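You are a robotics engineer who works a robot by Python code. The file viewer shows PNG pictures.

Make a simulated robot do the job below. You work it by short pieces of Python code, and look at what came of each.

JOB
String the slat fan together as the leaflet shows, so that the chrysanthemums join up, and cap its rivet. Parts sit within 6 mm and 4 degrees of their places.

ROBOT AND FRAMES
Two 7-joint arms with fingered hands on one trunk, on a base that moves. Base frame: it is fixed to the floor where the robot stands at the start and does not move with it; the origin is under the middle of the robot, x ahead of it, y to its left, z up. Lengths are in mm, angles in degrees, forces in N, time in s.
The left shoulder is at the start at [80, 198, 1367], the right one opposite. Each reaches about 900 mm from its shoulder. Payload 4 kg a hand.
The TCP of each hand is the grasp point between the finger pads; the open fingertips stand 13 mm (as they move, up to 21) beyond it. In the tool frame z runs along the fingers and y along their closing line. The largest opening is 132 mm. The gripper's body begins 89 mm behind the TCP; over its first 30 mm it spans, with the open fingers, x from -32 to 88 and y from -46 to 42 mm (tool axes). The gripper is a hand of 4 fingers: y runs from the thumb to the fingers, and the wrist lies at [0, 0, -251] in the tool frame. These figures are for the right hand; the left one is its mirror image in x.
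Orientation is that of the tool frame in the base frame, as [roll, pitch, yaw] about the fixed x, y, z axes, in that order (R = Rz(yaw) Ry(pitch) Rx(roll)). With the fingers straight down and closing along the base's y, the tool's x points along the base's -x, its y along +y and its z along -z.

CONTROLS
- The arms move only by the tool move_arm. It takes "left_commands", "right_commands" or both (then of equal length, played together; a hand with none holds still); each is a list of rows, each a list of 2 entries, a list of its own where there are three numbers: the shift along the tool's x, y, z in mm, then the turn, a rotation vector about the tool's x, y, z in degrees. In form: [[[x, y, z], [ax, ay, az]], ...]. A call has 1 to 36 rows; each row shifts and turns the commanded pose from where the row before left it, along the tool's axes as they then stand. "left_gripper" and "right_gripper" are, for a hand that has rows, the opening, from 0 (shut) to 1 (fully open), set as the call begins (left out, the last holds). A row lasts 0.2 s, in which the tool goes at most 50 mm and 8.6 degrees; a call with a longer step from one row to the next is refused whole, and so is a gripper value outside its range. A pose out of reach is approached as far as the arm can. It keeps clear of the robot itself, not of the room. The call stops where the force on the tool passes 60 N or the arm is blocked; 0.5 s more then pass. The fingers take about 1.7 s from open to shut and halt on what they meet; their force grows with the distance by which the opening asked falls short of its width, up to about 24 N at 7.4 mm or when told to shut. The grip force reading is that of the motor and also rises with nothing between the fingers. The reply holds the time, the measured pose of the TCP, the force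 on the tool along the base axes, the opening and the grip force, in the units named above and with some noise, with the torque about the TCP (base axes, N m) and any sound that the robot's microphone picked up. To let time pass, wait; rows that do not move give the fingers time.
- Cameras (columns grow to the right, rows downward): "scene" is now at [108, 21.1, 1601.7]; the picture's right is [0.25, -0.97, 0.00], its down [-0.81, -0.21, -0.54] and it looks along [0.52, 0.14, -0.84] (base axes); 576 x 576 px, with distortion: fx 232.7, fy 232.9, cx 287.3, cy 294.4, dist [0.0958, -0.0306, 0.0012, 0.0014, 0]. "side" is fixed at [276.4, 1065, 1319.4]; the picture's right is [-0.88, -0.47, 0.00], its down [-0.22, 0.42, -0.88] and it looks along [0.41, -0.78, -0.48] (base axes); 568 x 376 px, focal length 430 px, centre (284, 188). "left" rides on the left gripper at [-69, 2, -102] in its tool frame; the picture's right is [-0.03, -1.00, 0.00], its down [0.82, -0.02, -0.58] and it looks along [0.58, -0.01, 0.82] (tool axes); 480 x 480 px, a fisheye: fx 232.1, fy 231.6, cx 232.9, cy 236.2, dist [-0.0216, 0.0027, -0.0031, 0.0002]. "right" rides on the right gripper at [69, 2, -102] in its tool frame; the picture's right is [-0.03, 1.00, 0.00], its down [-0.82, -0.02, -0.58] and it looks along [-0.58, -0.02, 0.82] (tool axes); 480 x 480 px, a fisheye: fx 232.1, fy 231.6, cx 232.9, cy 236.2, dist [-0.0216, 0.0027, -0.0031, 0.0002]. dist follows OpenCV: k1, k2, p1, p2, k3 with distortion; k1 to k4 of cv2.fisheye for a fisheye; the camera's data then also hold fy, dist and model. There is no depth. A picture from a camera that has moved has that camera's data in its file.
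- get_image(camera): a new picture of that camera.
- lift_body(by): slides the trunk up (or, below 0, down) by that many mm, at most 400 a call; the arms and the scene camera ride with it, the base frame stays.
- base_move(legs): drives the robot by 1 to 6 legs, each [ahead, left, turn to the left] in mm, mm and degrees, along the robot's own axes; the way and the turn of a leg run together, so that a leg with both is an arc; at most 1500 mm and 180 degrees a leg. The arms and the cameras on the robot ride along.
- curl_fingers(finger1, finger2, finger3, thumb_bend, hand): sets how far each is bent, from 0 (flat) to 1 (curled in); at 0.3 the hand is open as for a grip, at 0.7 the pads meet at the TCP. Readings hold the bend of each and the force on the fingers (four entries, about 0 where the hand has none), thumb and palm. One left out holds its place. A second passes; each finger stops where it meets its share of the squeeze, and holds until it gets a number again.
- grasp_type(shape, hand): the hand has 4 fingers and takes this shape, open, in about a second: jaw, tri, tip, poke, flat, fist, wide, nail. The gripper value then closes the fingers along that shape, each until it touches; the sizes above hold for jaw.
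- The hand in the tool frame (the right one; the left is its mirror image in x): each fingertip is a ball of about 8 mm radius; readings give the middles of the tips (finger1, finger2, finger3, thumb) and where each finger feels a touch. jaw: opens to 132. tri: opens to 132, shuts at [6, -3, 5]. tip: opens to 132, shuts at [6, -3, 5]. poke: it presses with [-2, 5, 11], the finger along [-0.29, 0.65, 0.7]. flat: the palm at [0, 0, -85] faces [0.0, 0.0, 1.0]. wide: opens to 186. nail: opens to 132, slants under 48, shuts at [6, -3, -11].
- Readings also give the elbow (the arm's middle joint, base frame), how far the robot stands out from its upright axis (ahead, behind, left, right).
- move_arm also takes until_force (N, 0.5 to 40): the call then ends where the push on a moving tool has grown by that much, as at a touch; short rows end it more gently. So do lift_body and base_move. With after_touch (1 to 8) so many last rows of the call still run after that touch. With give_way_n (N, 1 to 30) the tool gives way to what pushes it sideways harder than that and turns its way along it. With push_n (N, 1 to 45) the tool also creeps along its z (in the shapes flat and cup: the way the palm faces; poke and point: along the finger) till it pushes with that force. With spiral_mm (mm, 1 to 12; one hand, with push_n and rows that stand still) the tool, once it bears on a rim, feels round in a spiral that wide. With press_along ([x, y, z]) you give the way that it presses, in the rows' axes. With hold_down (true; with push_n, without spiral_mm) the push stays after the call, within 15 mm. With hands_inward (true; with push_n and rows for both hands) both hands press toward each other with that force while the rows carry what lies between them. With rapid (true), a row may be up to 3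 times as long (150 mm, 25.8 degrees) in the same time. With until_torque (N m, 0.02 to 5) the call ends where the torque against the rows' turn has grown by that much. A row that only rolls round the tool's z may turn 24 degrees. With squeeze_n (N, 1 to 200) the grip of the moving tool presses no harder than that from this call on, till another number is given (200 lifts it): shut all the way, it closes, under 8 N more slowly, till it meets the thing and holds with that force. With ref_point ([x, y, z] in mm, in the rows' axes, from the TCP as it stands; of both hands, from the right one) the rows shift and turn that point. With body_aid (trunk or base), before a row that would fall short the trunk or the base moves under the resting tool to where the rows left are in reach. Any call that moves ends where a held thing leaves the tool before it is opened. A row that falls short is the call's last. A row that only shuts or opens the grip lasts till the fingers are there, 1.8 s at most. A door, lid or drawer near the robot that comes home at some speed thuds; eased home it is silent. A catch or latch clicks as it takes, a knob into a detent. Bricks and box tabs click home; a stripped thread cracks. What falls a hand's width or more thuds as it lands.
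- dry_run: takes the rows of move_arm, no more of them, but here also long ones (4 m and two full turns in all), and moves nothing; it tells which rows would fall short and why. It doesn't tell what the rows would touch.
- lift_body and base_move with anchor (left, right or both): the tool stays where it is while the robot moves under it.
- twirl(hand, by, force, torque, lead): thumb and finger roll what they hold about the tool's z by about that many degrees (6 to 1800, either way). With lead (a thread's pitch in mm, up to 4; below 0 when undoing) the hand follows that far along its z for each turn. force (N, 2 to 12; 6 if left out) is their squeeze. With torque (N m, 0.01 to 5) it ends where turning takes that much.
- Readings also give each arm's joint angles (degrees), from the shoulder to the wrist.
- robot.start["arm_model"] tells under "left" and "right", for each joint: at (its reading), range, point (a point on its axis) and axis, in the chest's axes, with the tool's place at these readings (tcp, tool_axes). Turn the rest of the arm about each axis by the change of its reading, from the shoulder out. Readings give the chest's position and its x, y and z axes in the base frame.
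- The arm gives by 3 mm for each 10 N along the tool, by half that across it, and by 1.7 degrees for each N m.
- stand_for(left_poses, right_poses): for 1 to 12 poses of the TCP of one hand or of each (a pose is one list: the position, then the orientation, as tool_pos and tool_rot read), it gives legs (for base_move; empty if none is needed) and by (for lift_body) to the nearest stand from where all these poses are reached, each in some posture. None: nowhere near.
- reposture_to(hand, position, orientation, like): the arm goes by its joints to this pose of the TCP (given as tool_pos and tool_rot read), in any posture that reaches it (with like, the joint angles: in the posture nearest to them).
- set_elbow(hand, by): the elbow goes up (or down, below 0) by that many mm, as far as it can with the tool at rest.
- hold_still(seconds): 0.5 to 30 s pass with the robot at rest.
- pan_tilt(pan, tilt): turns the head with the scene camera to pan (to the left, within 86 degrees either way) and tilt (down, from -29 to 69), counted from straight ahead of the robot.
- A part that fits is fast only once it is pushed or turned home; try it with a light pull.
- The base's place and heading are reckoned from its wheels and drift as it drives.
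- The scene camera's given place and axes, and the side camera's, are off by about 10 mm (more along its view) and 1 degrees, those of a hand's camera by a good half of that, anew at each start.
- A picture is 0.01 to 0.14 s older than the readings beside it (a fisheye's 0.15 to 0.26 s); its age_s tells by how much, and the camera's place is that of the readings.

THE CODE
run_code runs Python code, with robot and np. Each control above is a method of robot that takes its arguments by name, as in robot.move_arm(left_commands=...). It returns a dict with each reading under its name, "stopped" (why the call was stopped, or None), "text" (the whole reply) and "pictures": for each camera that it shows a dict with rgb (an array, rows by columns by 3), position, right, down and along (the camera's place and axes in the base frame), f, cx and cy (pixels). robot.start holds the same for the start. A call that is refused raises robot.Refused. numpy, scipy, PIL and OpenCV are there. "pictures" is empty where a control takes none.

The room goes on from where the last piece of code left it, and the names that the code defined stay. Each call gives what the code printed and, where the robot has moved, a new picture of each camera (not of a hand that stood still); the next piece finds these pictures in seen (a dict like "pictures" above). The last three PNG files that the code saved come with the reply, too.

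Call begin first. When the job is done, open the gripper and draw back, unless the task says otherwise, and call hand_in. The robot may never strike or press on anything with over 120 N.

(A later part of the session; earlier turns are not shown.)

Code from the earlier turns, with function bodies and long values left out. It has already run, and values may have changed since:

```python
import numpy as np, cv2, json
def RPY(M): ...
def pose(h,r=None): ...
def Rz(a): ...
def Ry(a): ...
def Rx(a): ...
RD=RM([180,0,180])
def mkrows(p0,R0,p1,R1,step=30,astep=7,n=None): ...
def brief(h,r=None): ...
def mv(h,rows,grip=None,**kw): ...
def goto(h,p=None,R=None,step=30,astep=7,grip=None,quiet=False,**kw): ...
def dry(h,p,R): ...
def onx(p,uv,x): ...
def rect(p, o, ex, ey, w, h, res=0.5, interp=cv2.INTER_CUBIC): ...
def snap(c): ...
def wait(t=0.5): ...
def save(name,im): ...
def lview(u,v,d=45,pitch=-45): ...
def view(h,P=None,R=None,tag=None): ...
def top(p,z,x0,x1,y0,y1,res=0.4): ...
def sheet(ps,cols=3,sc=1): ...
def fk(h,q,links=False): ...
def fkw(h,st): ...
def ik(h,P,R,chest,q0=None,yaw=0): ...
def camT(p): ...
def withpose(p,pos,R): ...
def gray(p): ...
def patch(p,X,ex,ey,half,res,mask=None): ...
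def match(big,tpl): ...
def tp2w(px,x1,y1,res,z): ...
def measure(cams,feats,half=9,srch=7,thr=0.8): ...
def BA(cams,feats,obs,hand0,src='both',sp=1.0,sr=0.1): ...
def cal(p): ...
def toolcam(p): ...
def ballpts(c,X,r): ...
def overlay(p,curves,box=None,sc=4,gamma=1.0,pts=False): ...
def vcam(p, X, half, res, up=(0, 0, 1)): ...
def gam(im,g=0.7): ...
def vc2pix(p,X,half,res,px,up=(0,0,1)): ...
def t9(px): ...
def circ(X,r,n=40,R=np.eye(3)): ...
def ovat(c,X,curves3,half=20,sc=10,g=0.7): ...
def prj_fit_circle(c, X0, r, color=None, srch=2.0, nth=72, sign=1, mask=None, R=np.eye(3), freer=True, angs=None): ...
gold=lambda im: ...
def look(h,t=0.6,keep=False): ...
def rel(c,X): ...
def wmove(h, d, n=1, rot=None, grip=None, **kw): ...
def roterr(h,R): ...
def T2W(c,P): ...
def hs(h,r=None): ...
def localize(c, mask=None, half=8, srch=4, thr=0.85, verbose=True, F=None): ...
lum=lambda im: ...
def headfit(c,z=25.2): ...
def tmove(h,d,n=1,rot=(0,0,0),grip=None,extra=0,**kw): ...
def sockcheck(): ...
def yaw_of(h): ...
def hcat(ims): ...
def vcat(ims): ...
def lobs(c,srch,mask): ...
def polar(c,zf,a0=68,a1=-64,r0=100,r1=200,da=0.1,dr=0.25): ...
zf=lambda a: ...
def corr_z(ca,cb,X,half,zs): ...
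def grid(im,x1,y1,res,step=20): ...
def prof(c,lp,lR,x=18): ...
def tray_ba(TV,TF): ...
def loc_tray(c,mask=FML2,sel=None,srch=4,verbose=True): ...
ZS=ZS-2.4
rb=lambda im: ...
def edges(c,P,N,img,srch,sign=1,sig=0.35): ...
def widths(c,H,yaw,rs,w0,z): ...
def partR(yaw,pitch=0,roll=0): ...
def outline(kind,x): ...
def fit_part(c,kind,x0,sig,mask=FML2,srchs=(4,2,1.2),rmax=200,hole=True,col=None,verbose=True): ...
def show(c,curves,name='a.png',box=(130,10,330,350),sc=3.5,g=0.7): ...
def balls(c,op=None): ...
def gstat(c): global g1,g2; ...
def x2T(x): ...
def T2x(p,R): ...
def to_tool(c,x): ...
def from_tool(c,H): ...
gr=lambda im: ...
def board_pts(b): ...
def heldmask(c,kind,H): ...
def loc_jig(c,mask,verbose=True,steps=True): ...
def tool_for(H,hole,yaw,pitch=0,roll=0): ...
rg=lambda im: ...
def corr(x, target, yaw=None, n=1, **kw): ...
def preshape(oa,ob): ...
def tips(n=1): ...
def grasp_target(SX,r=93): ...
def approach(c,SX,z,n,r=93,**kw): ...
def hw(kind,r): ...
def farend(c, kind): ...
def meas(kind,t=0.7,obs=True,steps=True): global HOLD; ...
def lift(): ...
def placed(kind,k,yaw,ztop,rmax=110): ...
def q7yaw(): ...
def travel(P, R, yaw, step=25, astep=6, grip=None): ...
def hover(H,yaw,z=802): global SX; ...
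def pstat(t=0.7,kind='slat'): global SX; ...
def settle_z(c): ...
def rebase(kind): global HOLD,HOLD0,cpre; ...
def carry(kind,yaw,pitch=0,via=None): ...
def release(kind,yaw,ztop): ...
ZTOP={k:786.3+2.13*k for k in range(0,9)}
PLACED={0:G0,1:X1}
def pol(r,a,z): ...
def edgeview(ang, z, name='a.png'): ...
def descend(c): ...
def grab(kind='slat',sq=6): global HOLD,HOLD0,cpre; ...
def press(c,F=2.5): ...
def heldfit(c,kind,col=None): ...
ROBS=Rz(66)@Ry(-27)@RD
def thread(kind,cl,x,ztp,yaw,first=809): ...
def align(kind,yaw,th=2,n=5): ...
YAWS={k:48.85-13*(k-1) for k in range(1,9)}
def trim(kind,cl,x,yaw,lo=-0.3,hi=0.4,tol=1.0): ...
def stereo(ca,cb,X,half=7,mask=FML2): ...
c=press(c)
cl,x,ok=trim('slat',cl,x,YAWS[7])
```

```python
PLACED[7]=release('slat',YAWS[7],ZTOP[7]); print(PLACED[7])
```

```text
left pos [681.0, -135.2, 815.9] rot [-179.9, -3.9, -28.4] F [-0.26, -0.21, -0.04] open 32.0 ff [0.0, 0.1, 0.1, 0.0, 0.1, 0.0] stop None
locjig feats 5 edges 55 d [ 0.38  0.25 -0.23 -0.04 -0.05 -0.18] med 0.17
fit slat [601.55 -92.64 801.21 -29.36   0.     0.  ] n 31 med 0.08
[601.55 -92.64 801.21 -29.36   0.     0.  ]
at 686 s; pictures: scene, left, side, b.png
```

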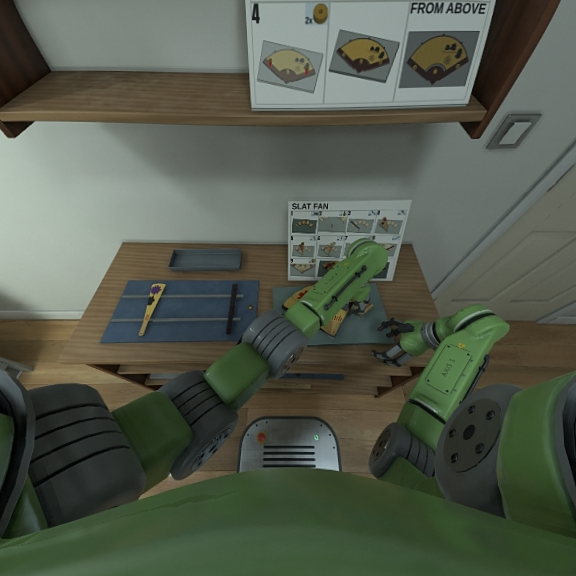

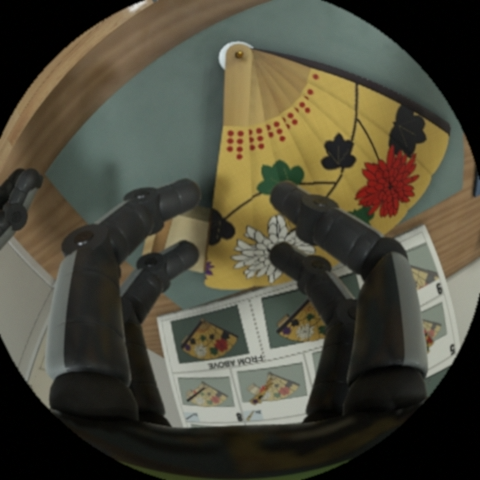

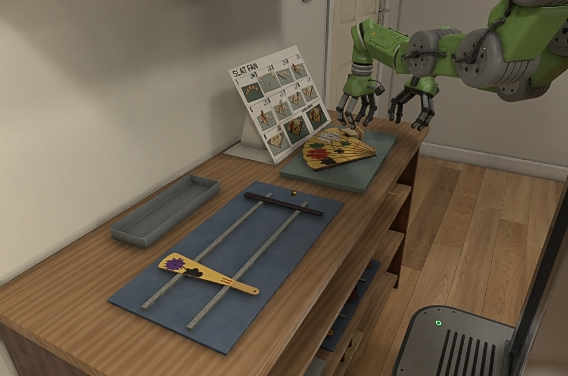

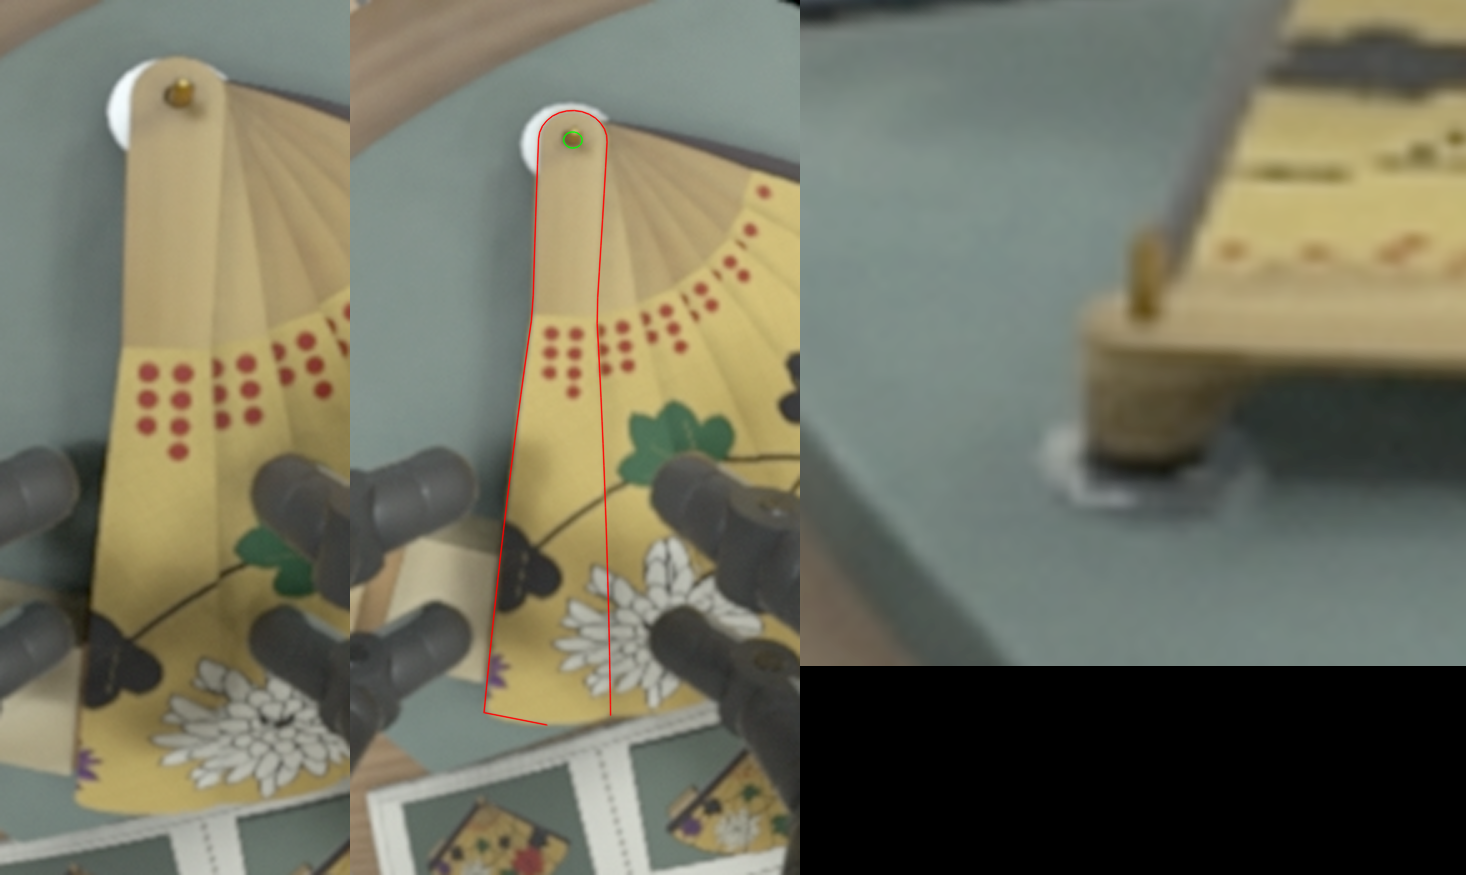

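```python
wmove('left',[0,0,15],2)
travel([690,170,875],Rz(180)@RD,180,step=30,astep=6)
c=hover([611,566],0)
```

```text
left t 690.2 pos [691.6, 170.5, 873.4] rot [179.8, 0.1, -0.1] F [-0.6, 0.4, -0.6] open 33.4 gf 0.1 stopped None
   q [-11.3, -10.8, 74.0, 39.9, 46.8, -129.4, -32.3]
left t 693.7 pos [702.5, 563.8, 863.5] rot [179.9, 0.1, -0.1] F [-0.3, 0.3, -0.1] open 33.4 gf 0.1 stopped None
   q [34.6, 21.5, 45.8, 29.9, 40.9, -120.1, -83.8]
left t 695.8 pos [705.2, 567.9, 801.3] rot [-179.7, -0.2, 0.4] F [0.5, 0.1, -0.1] open 33.4 gf 0.2 stopped None
fit slat [612.96 567.1  778.42   0.76   0.     0.  ] n 65 med 0.06
[705.1 567.7 801.7] [-179.7   -0.2    0.4]
at 697 s; pictures: scene, left, side, a.png
```

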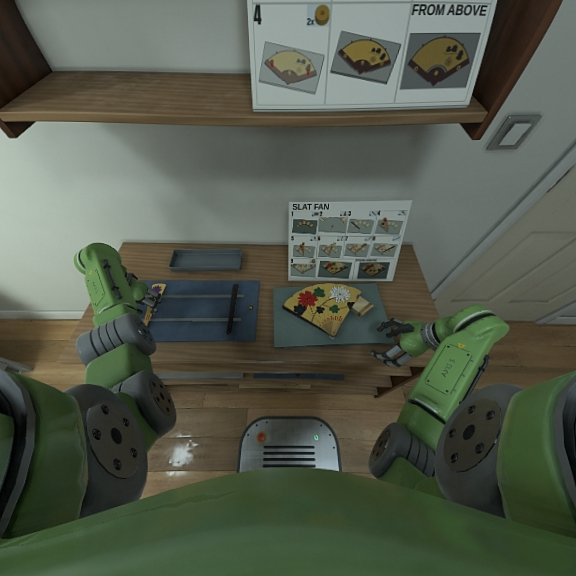

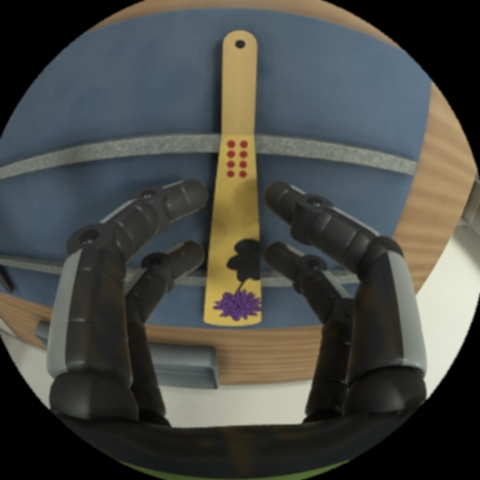

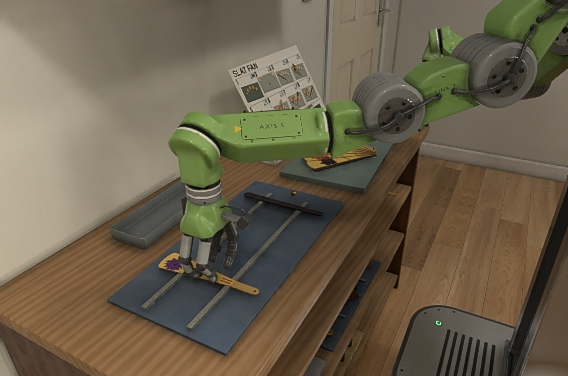

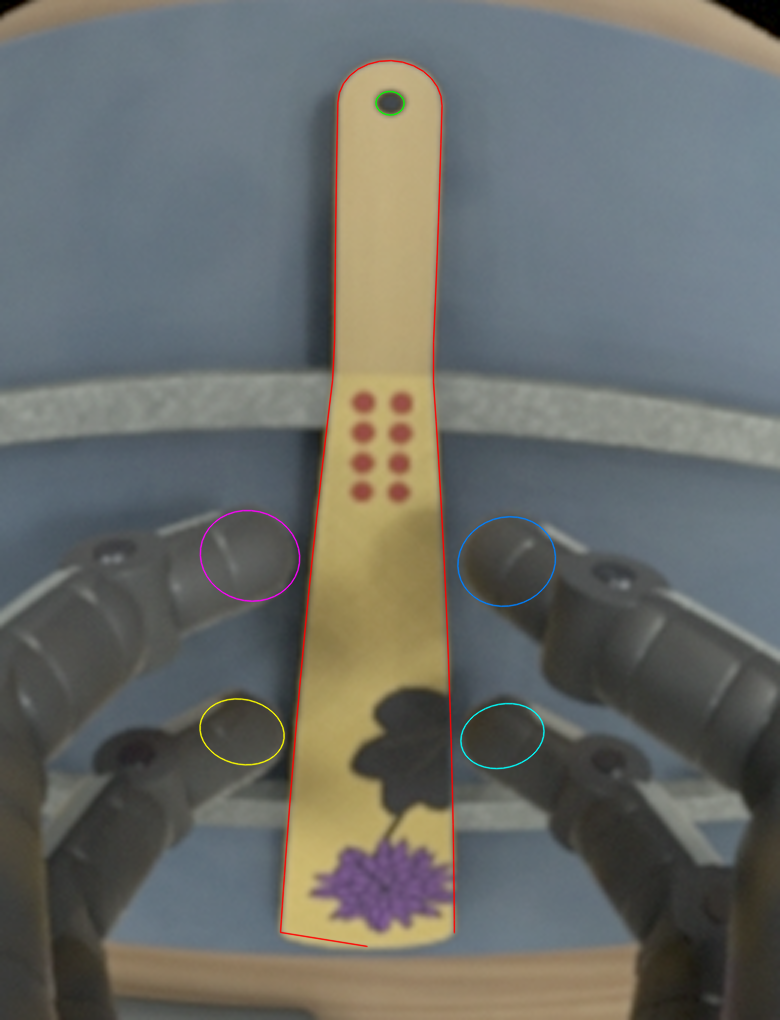

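```python
c=descend(c); c=press(c); ok=grab(); print(ok)
```

```text
left pos [705.7, 567.6, 794.5] rot [-179.8, -0.1, 0.4] F [-0.3, -0.1, -0.14] open 27.0 ff [0.1, 0.0, 0.0, 0.0, 0.0, 0.0] stop None
   fit [613.37 567.07 778.42   0.75  -0.     0.  ] rel [-92.36  -0.05  15.92] free z 15.82 lat err -0.22
left pos [704.6, 568.4, 787.1] rot [-179.8, -0.1, 0.4] F [-0.06, 0.27, 0.19] open 27.0 ff [0.1, 0.0, 0.0, 0.1, 0.1, 0.0] stop None
   fit [611.44 567.26 778.42   0.76  -0.     0.  ] rel [-93.18   0.52   8.52] free z 8.47 lat err 0.34
left pos [706.1, 567.4, 783.7] rot [179.8, -0.1, 1.0] F [-0.66, -0.23, 2.93] open 26.9 ff [2.2, 0.1, 1.2, 0.1, 0.0, 0.0] stop None
    left_touch: [[-19.8, 20.0, 15.3], -, [18.2, -24.4, 14.4], -]
   fit [611.81 566.13 778.42   0.98   0.     0.  ] rel [-94.31  -0.39   5.12] free z 4.12 lat err 0.03
left pos [706.5, 567.6, 783.3] rot [179.9, 0.0, 1.0] F [0.33, 0.85, 2.23] open 21.5 ff [5.1, 5.2, 6.5, 0.0, 6.4, 0.0] stop None
    left_touch: [[-17.4, 11.0, 4.8], [19.0, 14.9, 5.3], [19.9, -17.6, 6.7], [-17.7, -13.1, 7.2]]
   fit [612.88 565.63 778.42   1.52   0.     0.  ] rel [-93.64   0.33   4.88] free z 4.17 lat err -0.11
HOLD [-93.49   0.34   4.52]
left pos [706.5, 568.0, 791.3] rot [179.6, 0.1, 0.8] F [0.2, -0.31, 0.02] open 21.8 ff [4.0, 3.8, 3.8, 0.1, 4.0, 0.0] stop None
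    left_touch: [[-17.5, 12.0, 4.7], [18.5, 14.9, 5.7], [19.6, -16.7, 5.1], [-18.1, -11.7, 5.7]]
rebased [-93.49   0.26   4.34] -0.12115291183653035
True
at 707 s; pictures: scene, left, side, b.png
```

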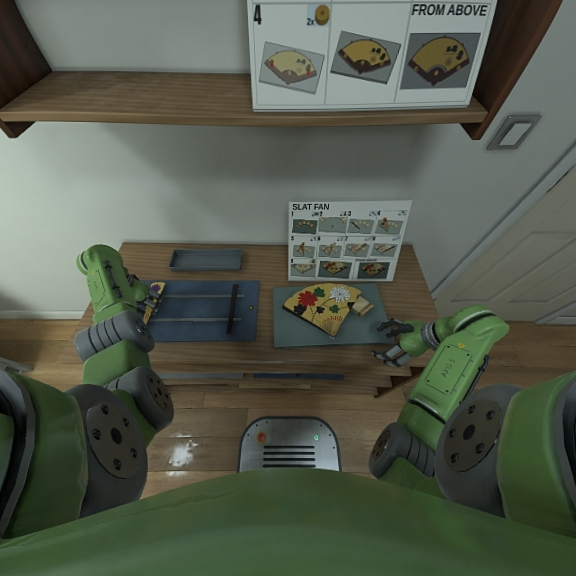

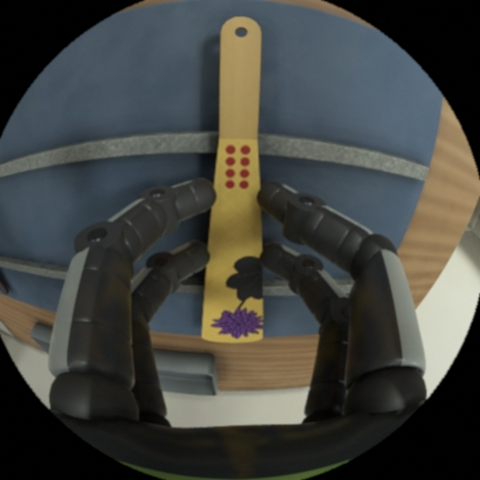

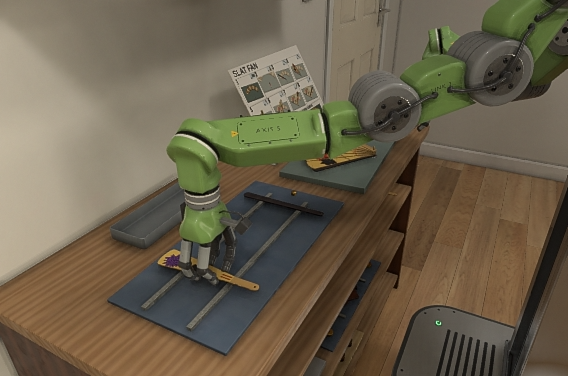

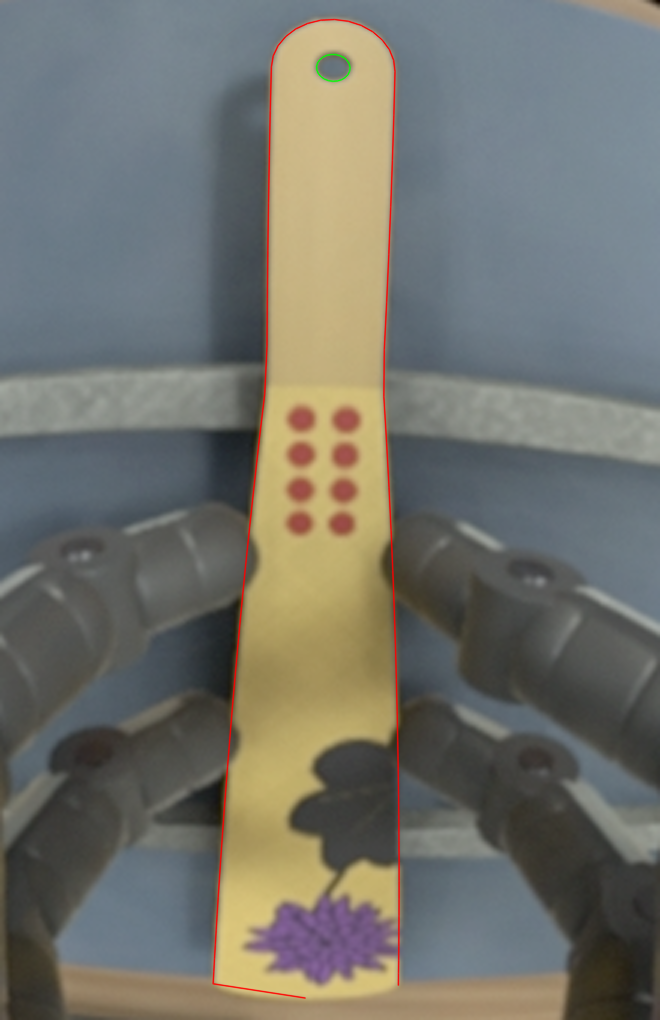

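```python
goto('right',[540,-245,855],ROBS,step=10)
carry('slat',YAWS[8],3.8); cl,x=align('slat',YAWS[8])
```

```text
right t 708.2 pos [540.9, -245.2, 855.9] rot [-179.9, 27.5, -114.1] F [0.3, -0.1, -0.6] open 65.9 gf 0.0 stopped None
left t 714.0 pos [691.1, 171.9, 862.2] rot [179.9, 0.1, -42.0] F [0.4, -0.2, 0.2] open 21.4 gf 4.2 stopped None
   q [-11.2, -9.8, 69.9, 43.0, 46.7, -129.5, -74.3]
left t 717.4 pos [668.7, -155.6, 865.3] rot [-179.9, -3.7, -42.4] F [0.1, 0.9, 0.0] open 22.4 gf 4.3 stopped None
   q [-45.4, 31.1, 41.4, 20.8, 34.7, -108.9, -52.1]
left t 719.1 pos [671.7, -156.1, 837.1] rot [179.7, -3.7, -42.3] F [1.2, -0.1, 0.0] open 21.3 gf 3.9 stopped None
locjig feats 8 edges 35 d [-0.58 -0.12  0.18  0.24 -0.01 -0.04] med 0.11
  part [603.08 -94.37 826.99 -42.13   3.63  -0.03] hole-tip [ 1.93 -1.87 12.49] hold [-92.42   0.13   4.41] tpz 837.3 far (array([-0.05,  1.04]), 0.99) F [-0.03, 0.38, 0.07] ff [3.8, 4.1, 4.1, 0.1, 3.8, 0.0] t 719.8
locjig feats 7 edges 34 d [-0.62  0.5  -0.34  0.14  0.02 -0.07] med 0.11
  part [600.45 -91.96 819.9  -42.14   3.67  -0.12] hole-tip [-0.7   0.54  5.4 ] hold [-92.41   0.15   4.42] tpz 830.3 far (array([-0.04,  1.03]), 0.99) F [0.12, -0.09, 0.04] ff [3.8, 4.0, 4.0, 0.1, 3.8, 0.0] t 721.6
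locjig feats 7 edges 35 d [-0.81  1.04  0.4   0.18 -0.03 -0.06] med 0.14
  part [601.38 -93.02 817.62 -42.15   3.68  -0.06] hole-tip [ 0.23 -0.52  3.12] hold [-92.4    0.12   4.42] tpz 828.0 far (array([-0.04,  1.03]), 0.99) F [0.04, -0.06, 0.13] ff [3.8, 3.6, 3.4, 0.0, 4.0, 0.0] t 723.0
at 723 s; pictures: scene, right, left, side, a.png
```

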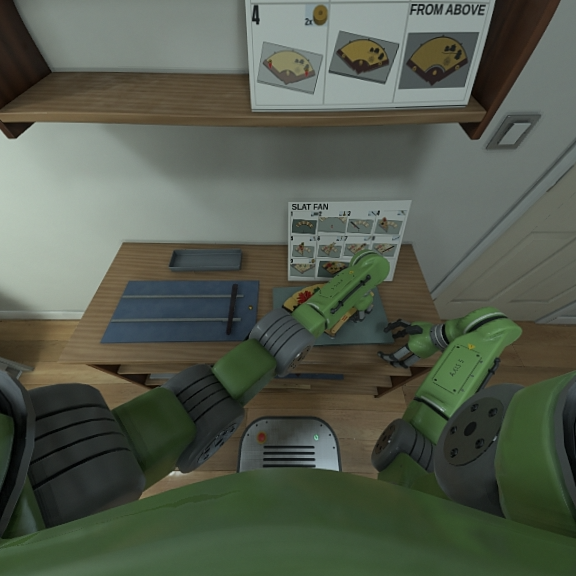

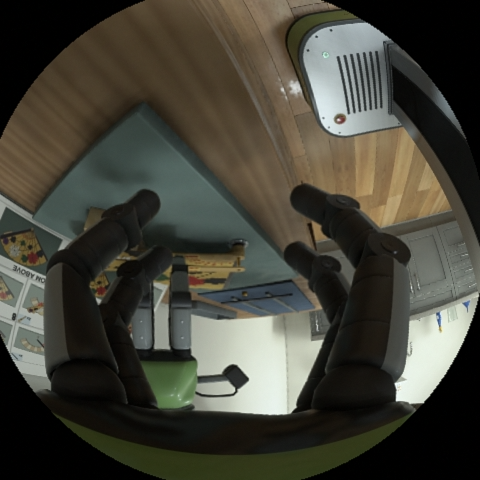

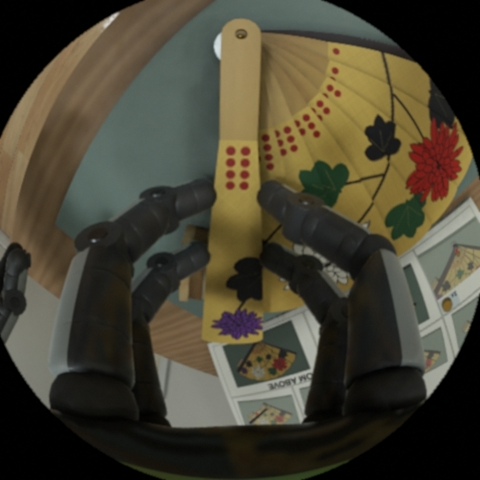

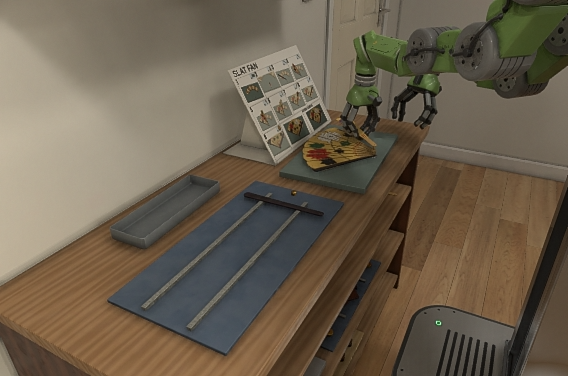

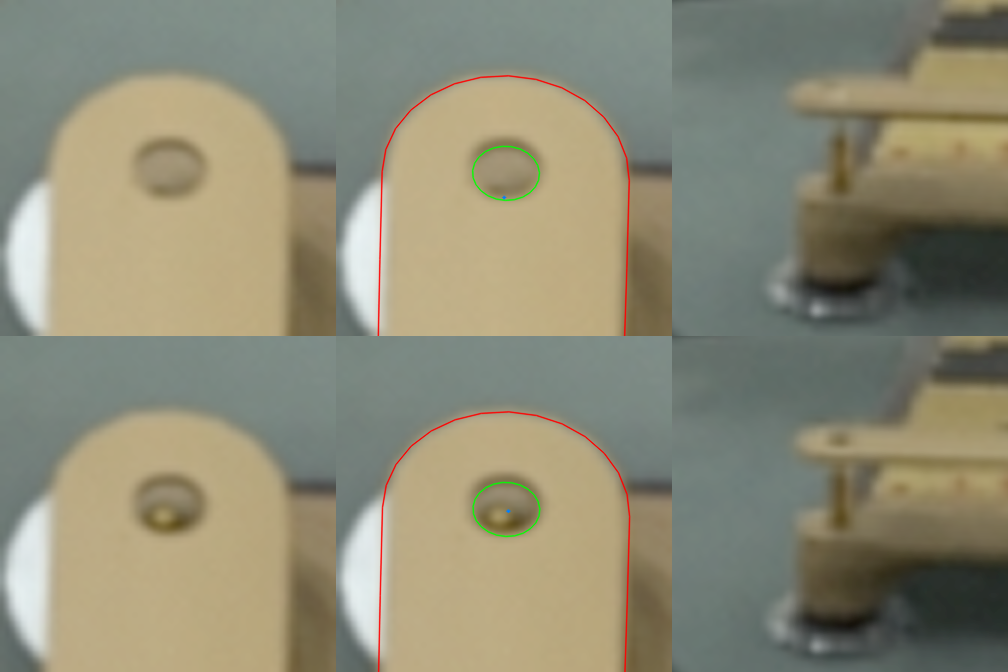

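```python
cl,x=thread('slat',cl,x,ZTOP[7]+17.8,YAWS[8],first=808); cl,x,ok=trim('slat',cl,x,YAWS[8]); print(ok,x)
```

```text
locjig feats 6 edges 33 d [ 0.14 -0.4   0.07  0.15 -0.05 -0.01] med 0.15
  part [600.16 -92.53 808.64 -42.12   3.71  -0.07] hole-tip [-0.99 -0.03 -5.86] hold [-92.89  -0.22   4.38] tpz 819.1 far (array([0.37, 0.01]), 0.98) F [-0.22, 0.36, 0.07] ff [4.3, 3.3, 3.1, 0.0, 4.2, 0.0] t 725.2
True [600.16 -92.53 808.64 -42.12   3.71  -0.07]
at 725 s; pictures: scene, left, side, c.png
```

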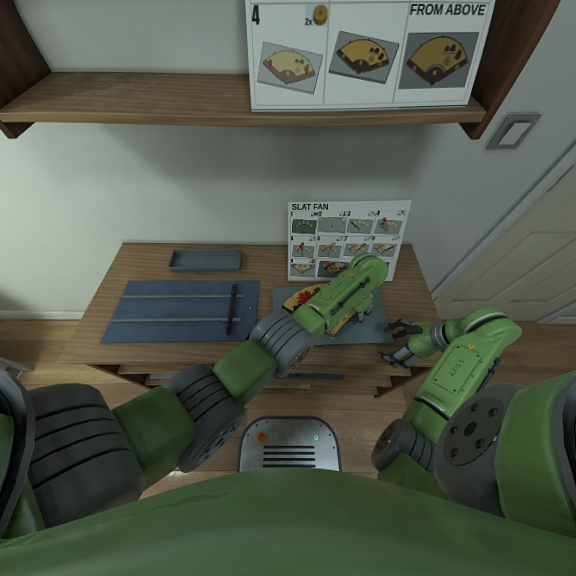

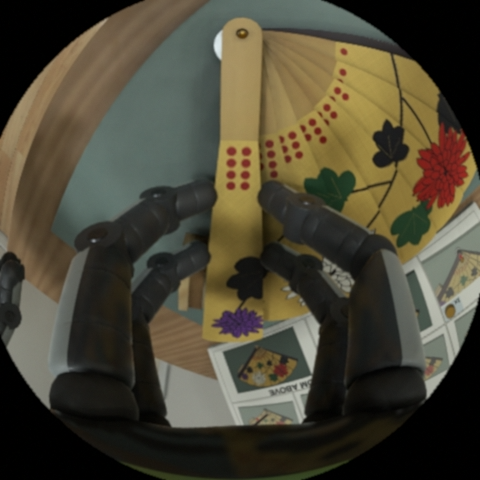

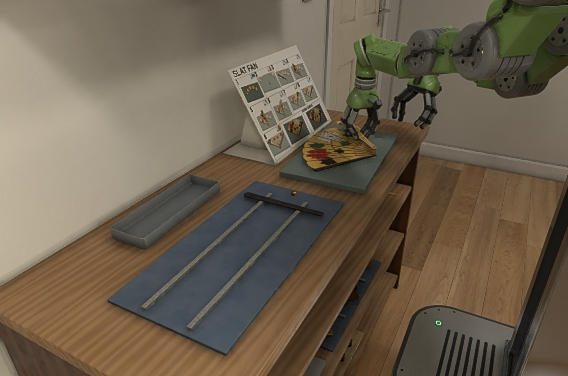

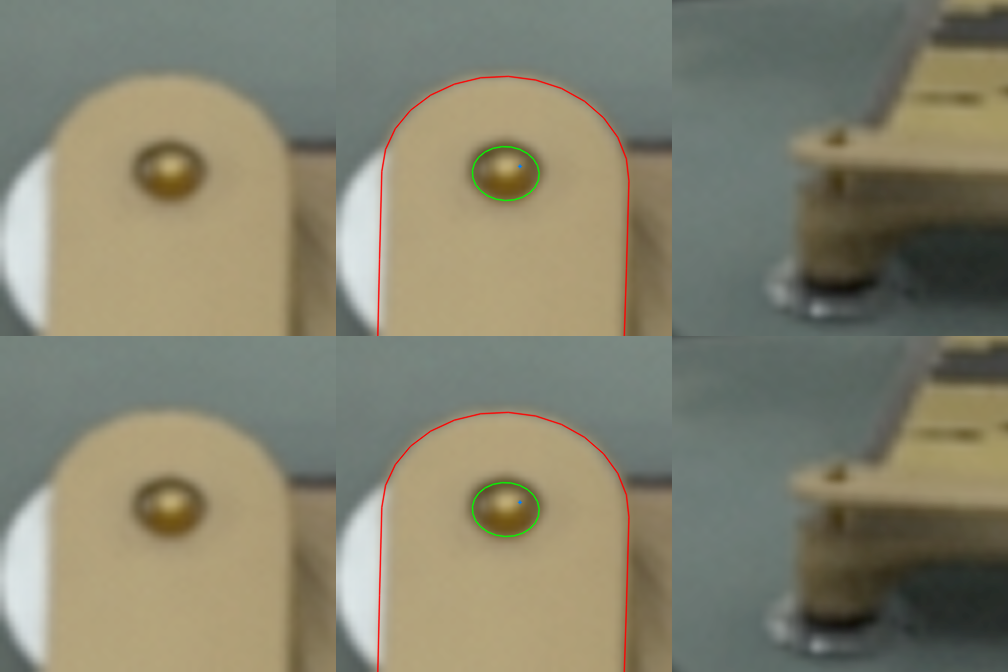

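```python
PLACED[8]=release('slat',YAWS[8],ZTOP[8]); print(PLACED[8])
```

```text
left pos [668.2, -154.5, 819.0] rot [179.7, -3.8, -42.3] F [0.26, 0.14, -0.07] open 33.5 ff [0.0, 0.0, 0.0, 0.0, 0.1, 0.0] stop None
locjig feats 10 edges 47 d [ 0.15 -0.66  0.06  0.23 -0.02 -0.04] med 0.13
fit slat [600.74 -92.72 803.34 -42.32   0.    -0.  ] n 33 med 0.08
[600.74 -92.72 803.34 -42.32   0.    -0.  ]
at 730 s; pictures: scene, left, side, b.png
```

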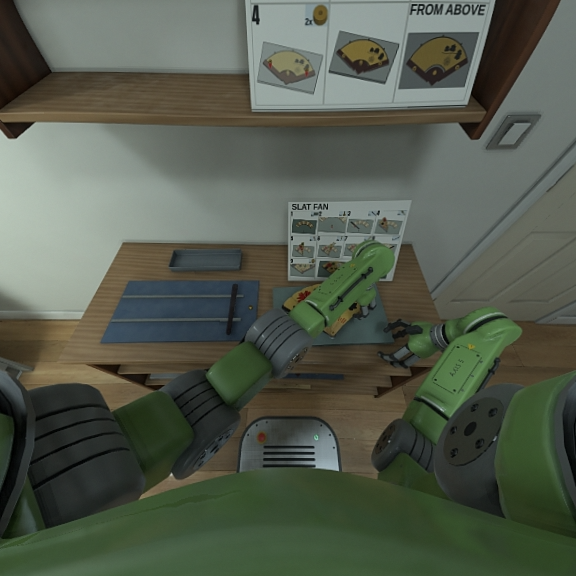

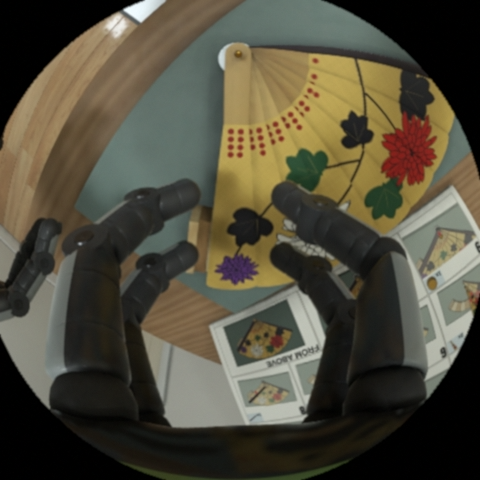

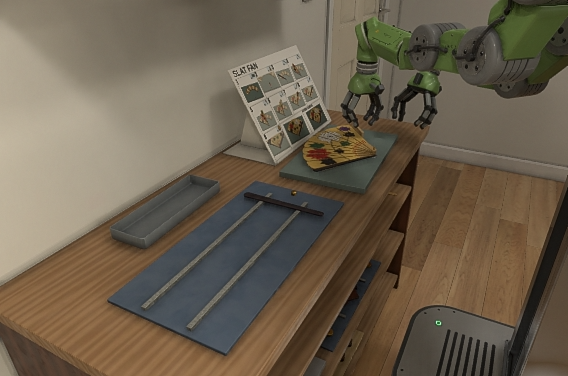

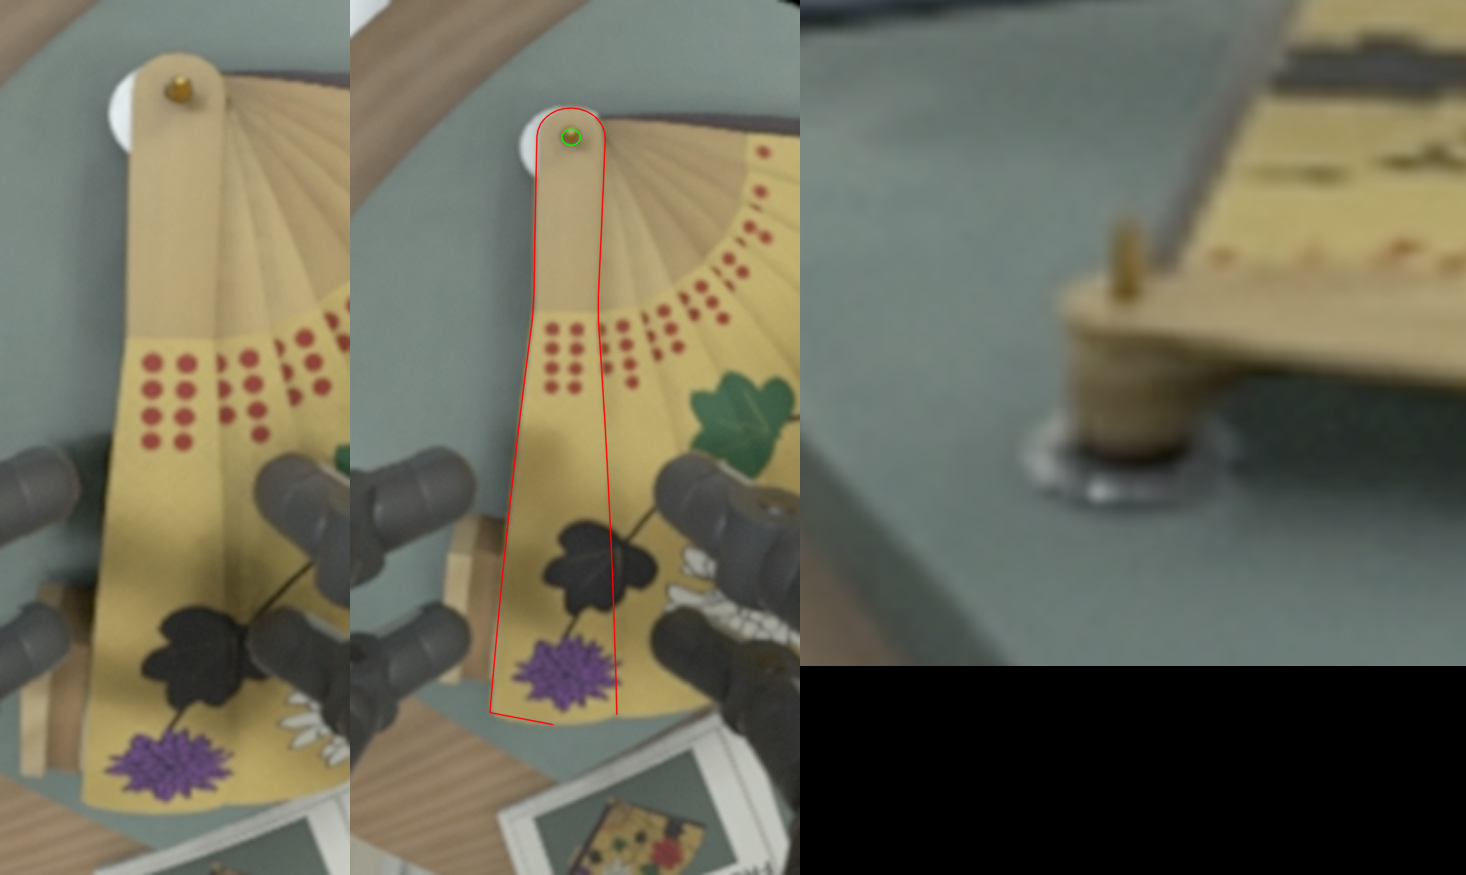

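```python
co=look('right',0.5); CO8=co
save('c.png',gam(vcam(co,pol(155,-50,802),50,0.12)))
wmove('left',[0,0,15],2)
travel([690,170,875],Rz(180)@RD,180,step=30,astep=6)
SX=np.array([611,272,ZS+1,0,0,0.]); P,R=grasp_target(SX,94)
travel([P[0],P[1],860],R,180,step=30,grip=23/132); wait(0.5); goto('left',[P[0],P[1],804],R,step=12)
c=look('left',0.6); SX=fit_part(c,'guard',SX,[5,5,0.01,3,0.01,0.01],srchs=(7,4,2,1.2)); print(c['tp'],RPY(c['tR']))
show(c,outline('guard',SX)+balls(c,(23,23)),box=(110,10,370,350),sc=3)
```

```text
left t 733.8 pos [691.3, 167.4, 876.2] rot [179.9, 0.0, 0.0] F [-1.3, -0.7, -0.4] open 34.0 gf 0.1 stopped None
   q [-11.5, -12.3, 80.6, 32.6, 44.5, -125.8, -34.2]
left t 735.6 pos [706.0, 272.6, 861.4] rot [180.0, 0.0, -0.1] F [-0.2, -0.4, -0.4] open 24.1 gf 0.1 stopped None
   q [1.9, -9.6, 75.5, 33.8, 43.2, -123.9, -49.0]
left t 737.5 pos [705.3, 270.9, 803.1] rot [180.0, 0.1, -0.1] F [0.6, -0.4, 0.6] open 24.1 gf 0.1 stopped None
fit guard [612.6  270.81 779.42   0.23   0.     0.  ] n 66 med 0.08
[705.2 270.8 803.3] [180.    0.   -0.1]
at 738 s; pictures: scene, left, side, c.png, a.png
```

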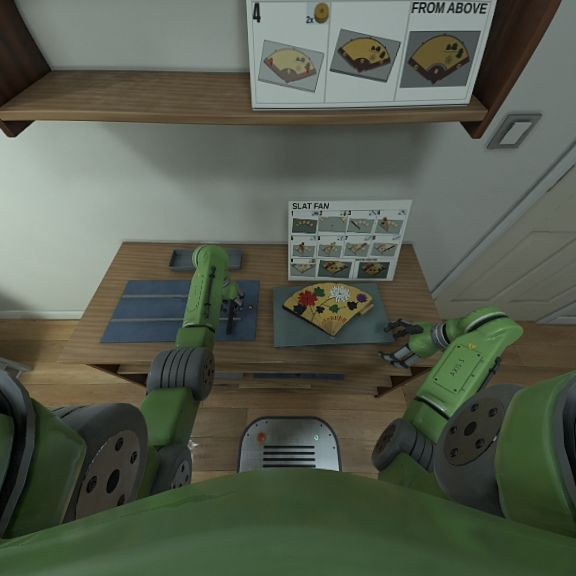

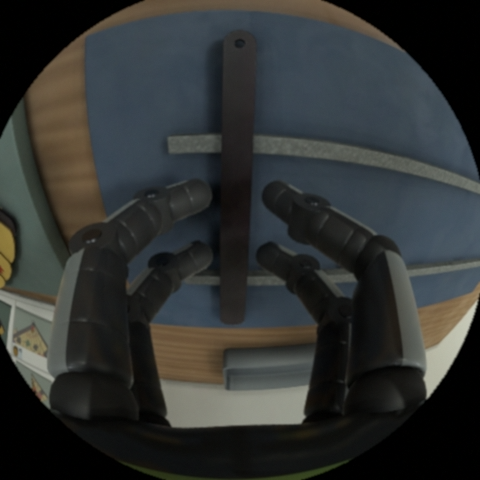

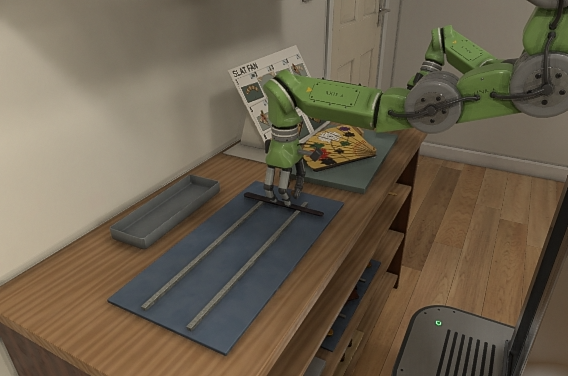

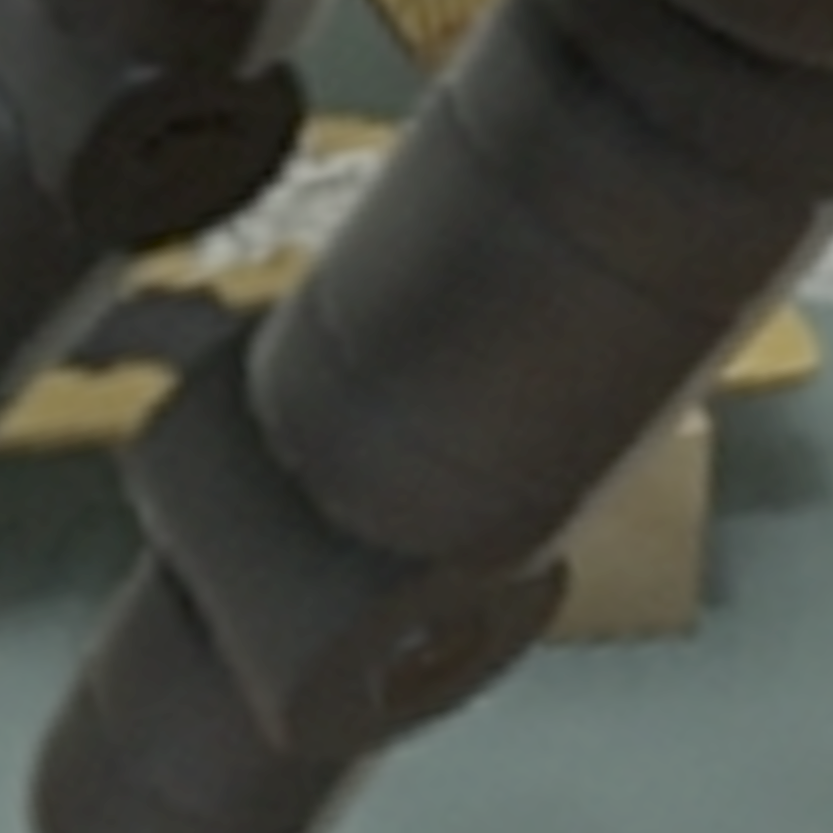

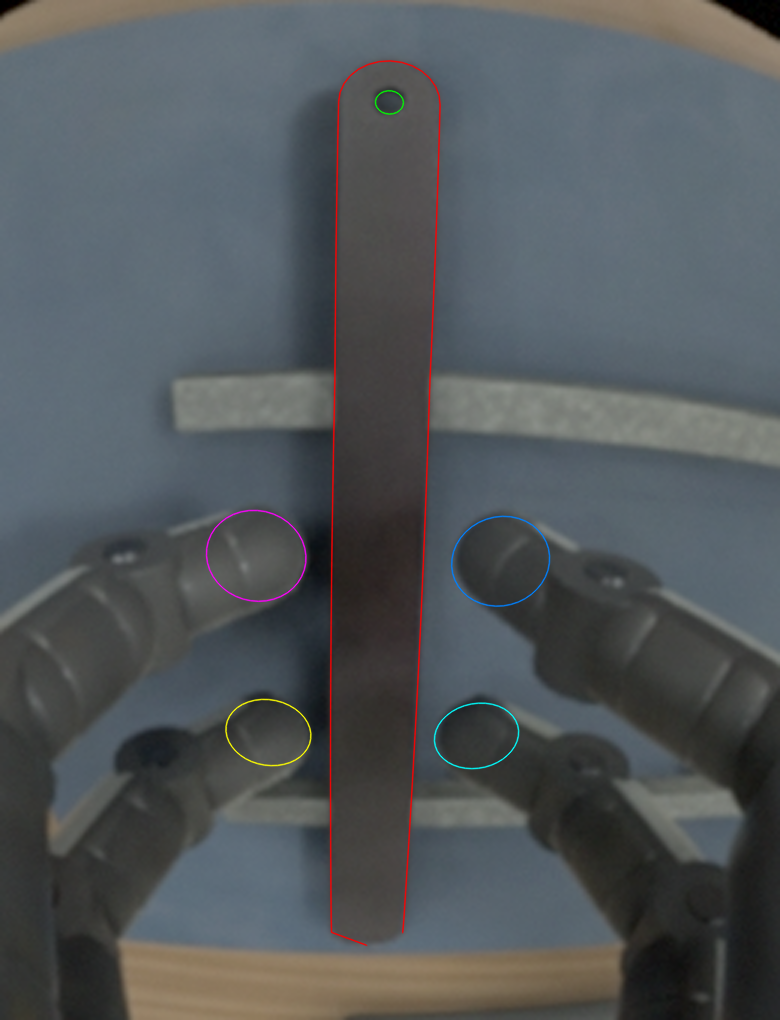

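```python
def descend_g(c):
    K='guard'
    approach(c,SX,795,2,r=94); c=pstat(0.7,K)
    lat=(c['tR'].T@(grasp_target(SX)[0]-c['tp']))[1]
    if abs(lat)>0.8: approach(c,SX,794.5,1,r=94); c=pstat(0.7,K)
    approach(c,SX,c['tp'][2]-(c['zrel']-8),4,r=94,until_force=3); c=pstat(0.7,K)
    approach(c,SX,c['tp'][2]-(c['zrel']-2.8),6,r=94,until_force=4); c=pstat(0.7,K)
    for i in range(4):
        if c['st']['left_mean force'][2]>1.8 or c['zrel']<3.0: break
        tmove('left',[0,0,1.0],1); c=pstat(0.7,K)
    return c
c=descend_g(c); ok=grab('guard',7); print(ok)
```

```text
left pos [705.4, 271.9, 795.0] rot [180.0, 0.0, -0.1] F [0.24, 0.26, 0.08] open 24.1 ff [0.0, 0.0, 0.0, 0.1, 0.0, 0.0] stop None
   fit [611.54 271.25 779.42   0.19   0.     0.  ] rel [-93.86   0.82  15.58] free z 13.89 lat err 0.75
left pos [706.3, 271.6, 787.6] rot [180.0, 0.0, -0.1] F [-0.15, 0.27, 0.01] open 24.1 ff [0.1, 0.0, 0.0, 0.1, 0.0, 0.0] stop None
   fit [612.62 271.56 779.42   0.18   0.     0.  ] rel [-93.68   0.2    8.18] free z 7.98 lat err 0.14
left pos [705.7, 271.6, 782.9] rot [180.0, 0.0, -0.1] F [-0.27, 0.09, 0.24] open 24.1 ff [0.1, 0.1, 0.0, 0.0, 0.0, 0.1] stop None
   fit [612.38 271.47 779.42   0.2    0.     0.  ] rel [-93.32   0.29   3.48] free z 3.48 lat err 0.21
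left pos [706.4, 271.4, 782.1] rot [180.0, 0.0, -0.1] F [0.29, 0.09, 1.73] open 23.5 ff [0.2, 0.0, 1.2, 0.0, 0.5, 0.1] stop None
    left_touch: [-, -, [17.9, -18.0, 12.9], [-19.0, -21.9, 14.3]]
   fit [612.97 271.41 779.42   0.21   0.     0.  ] rel [-93.43   0.15   2.68] free z 2.12 lat err 0.04
left pos [706.2, 271.2, 781.6] rot [180.0, 0.0, -0.1] F [-0.4, -0.11, 0.97] open 15.3 ff [5.9, 5.9, 6.8, 0.0, 5.8, 0.0] stop None
    left_touch: [[-18.2, 9.1, 4.9], [17.6, 9.7, 4.8], [19.5, -9.7, 6.0], [-17.6, -7.8, 4.7]]
   fit [612.97 270.02 779.42   0.23   0.     0.  ] rel [-93.22   1.34   2.18] free z 1.09 lat err 1.21
HOLD [-93.     1.36   1.64]
left pos [706.1, 271.7, 792.1] rot [180.0, 0.0, -0.1] F [0.17, -0.12, -0.35] open 15.3 ff [5.8, 5.8, 5.7, 0.1, 5.8, 0.0] stop None
    left_touch: [[-18.6, 8.7, 5.6], [17.8, 10.2, 4.9], [18.7, -8.0, 5.4], [-18.0, -8.5, 4.8]]
rebased [-93.15   1.36   1.64] 0.0008346780280438436
True
at 749 s; pictures: scene, left, side, b.png
```

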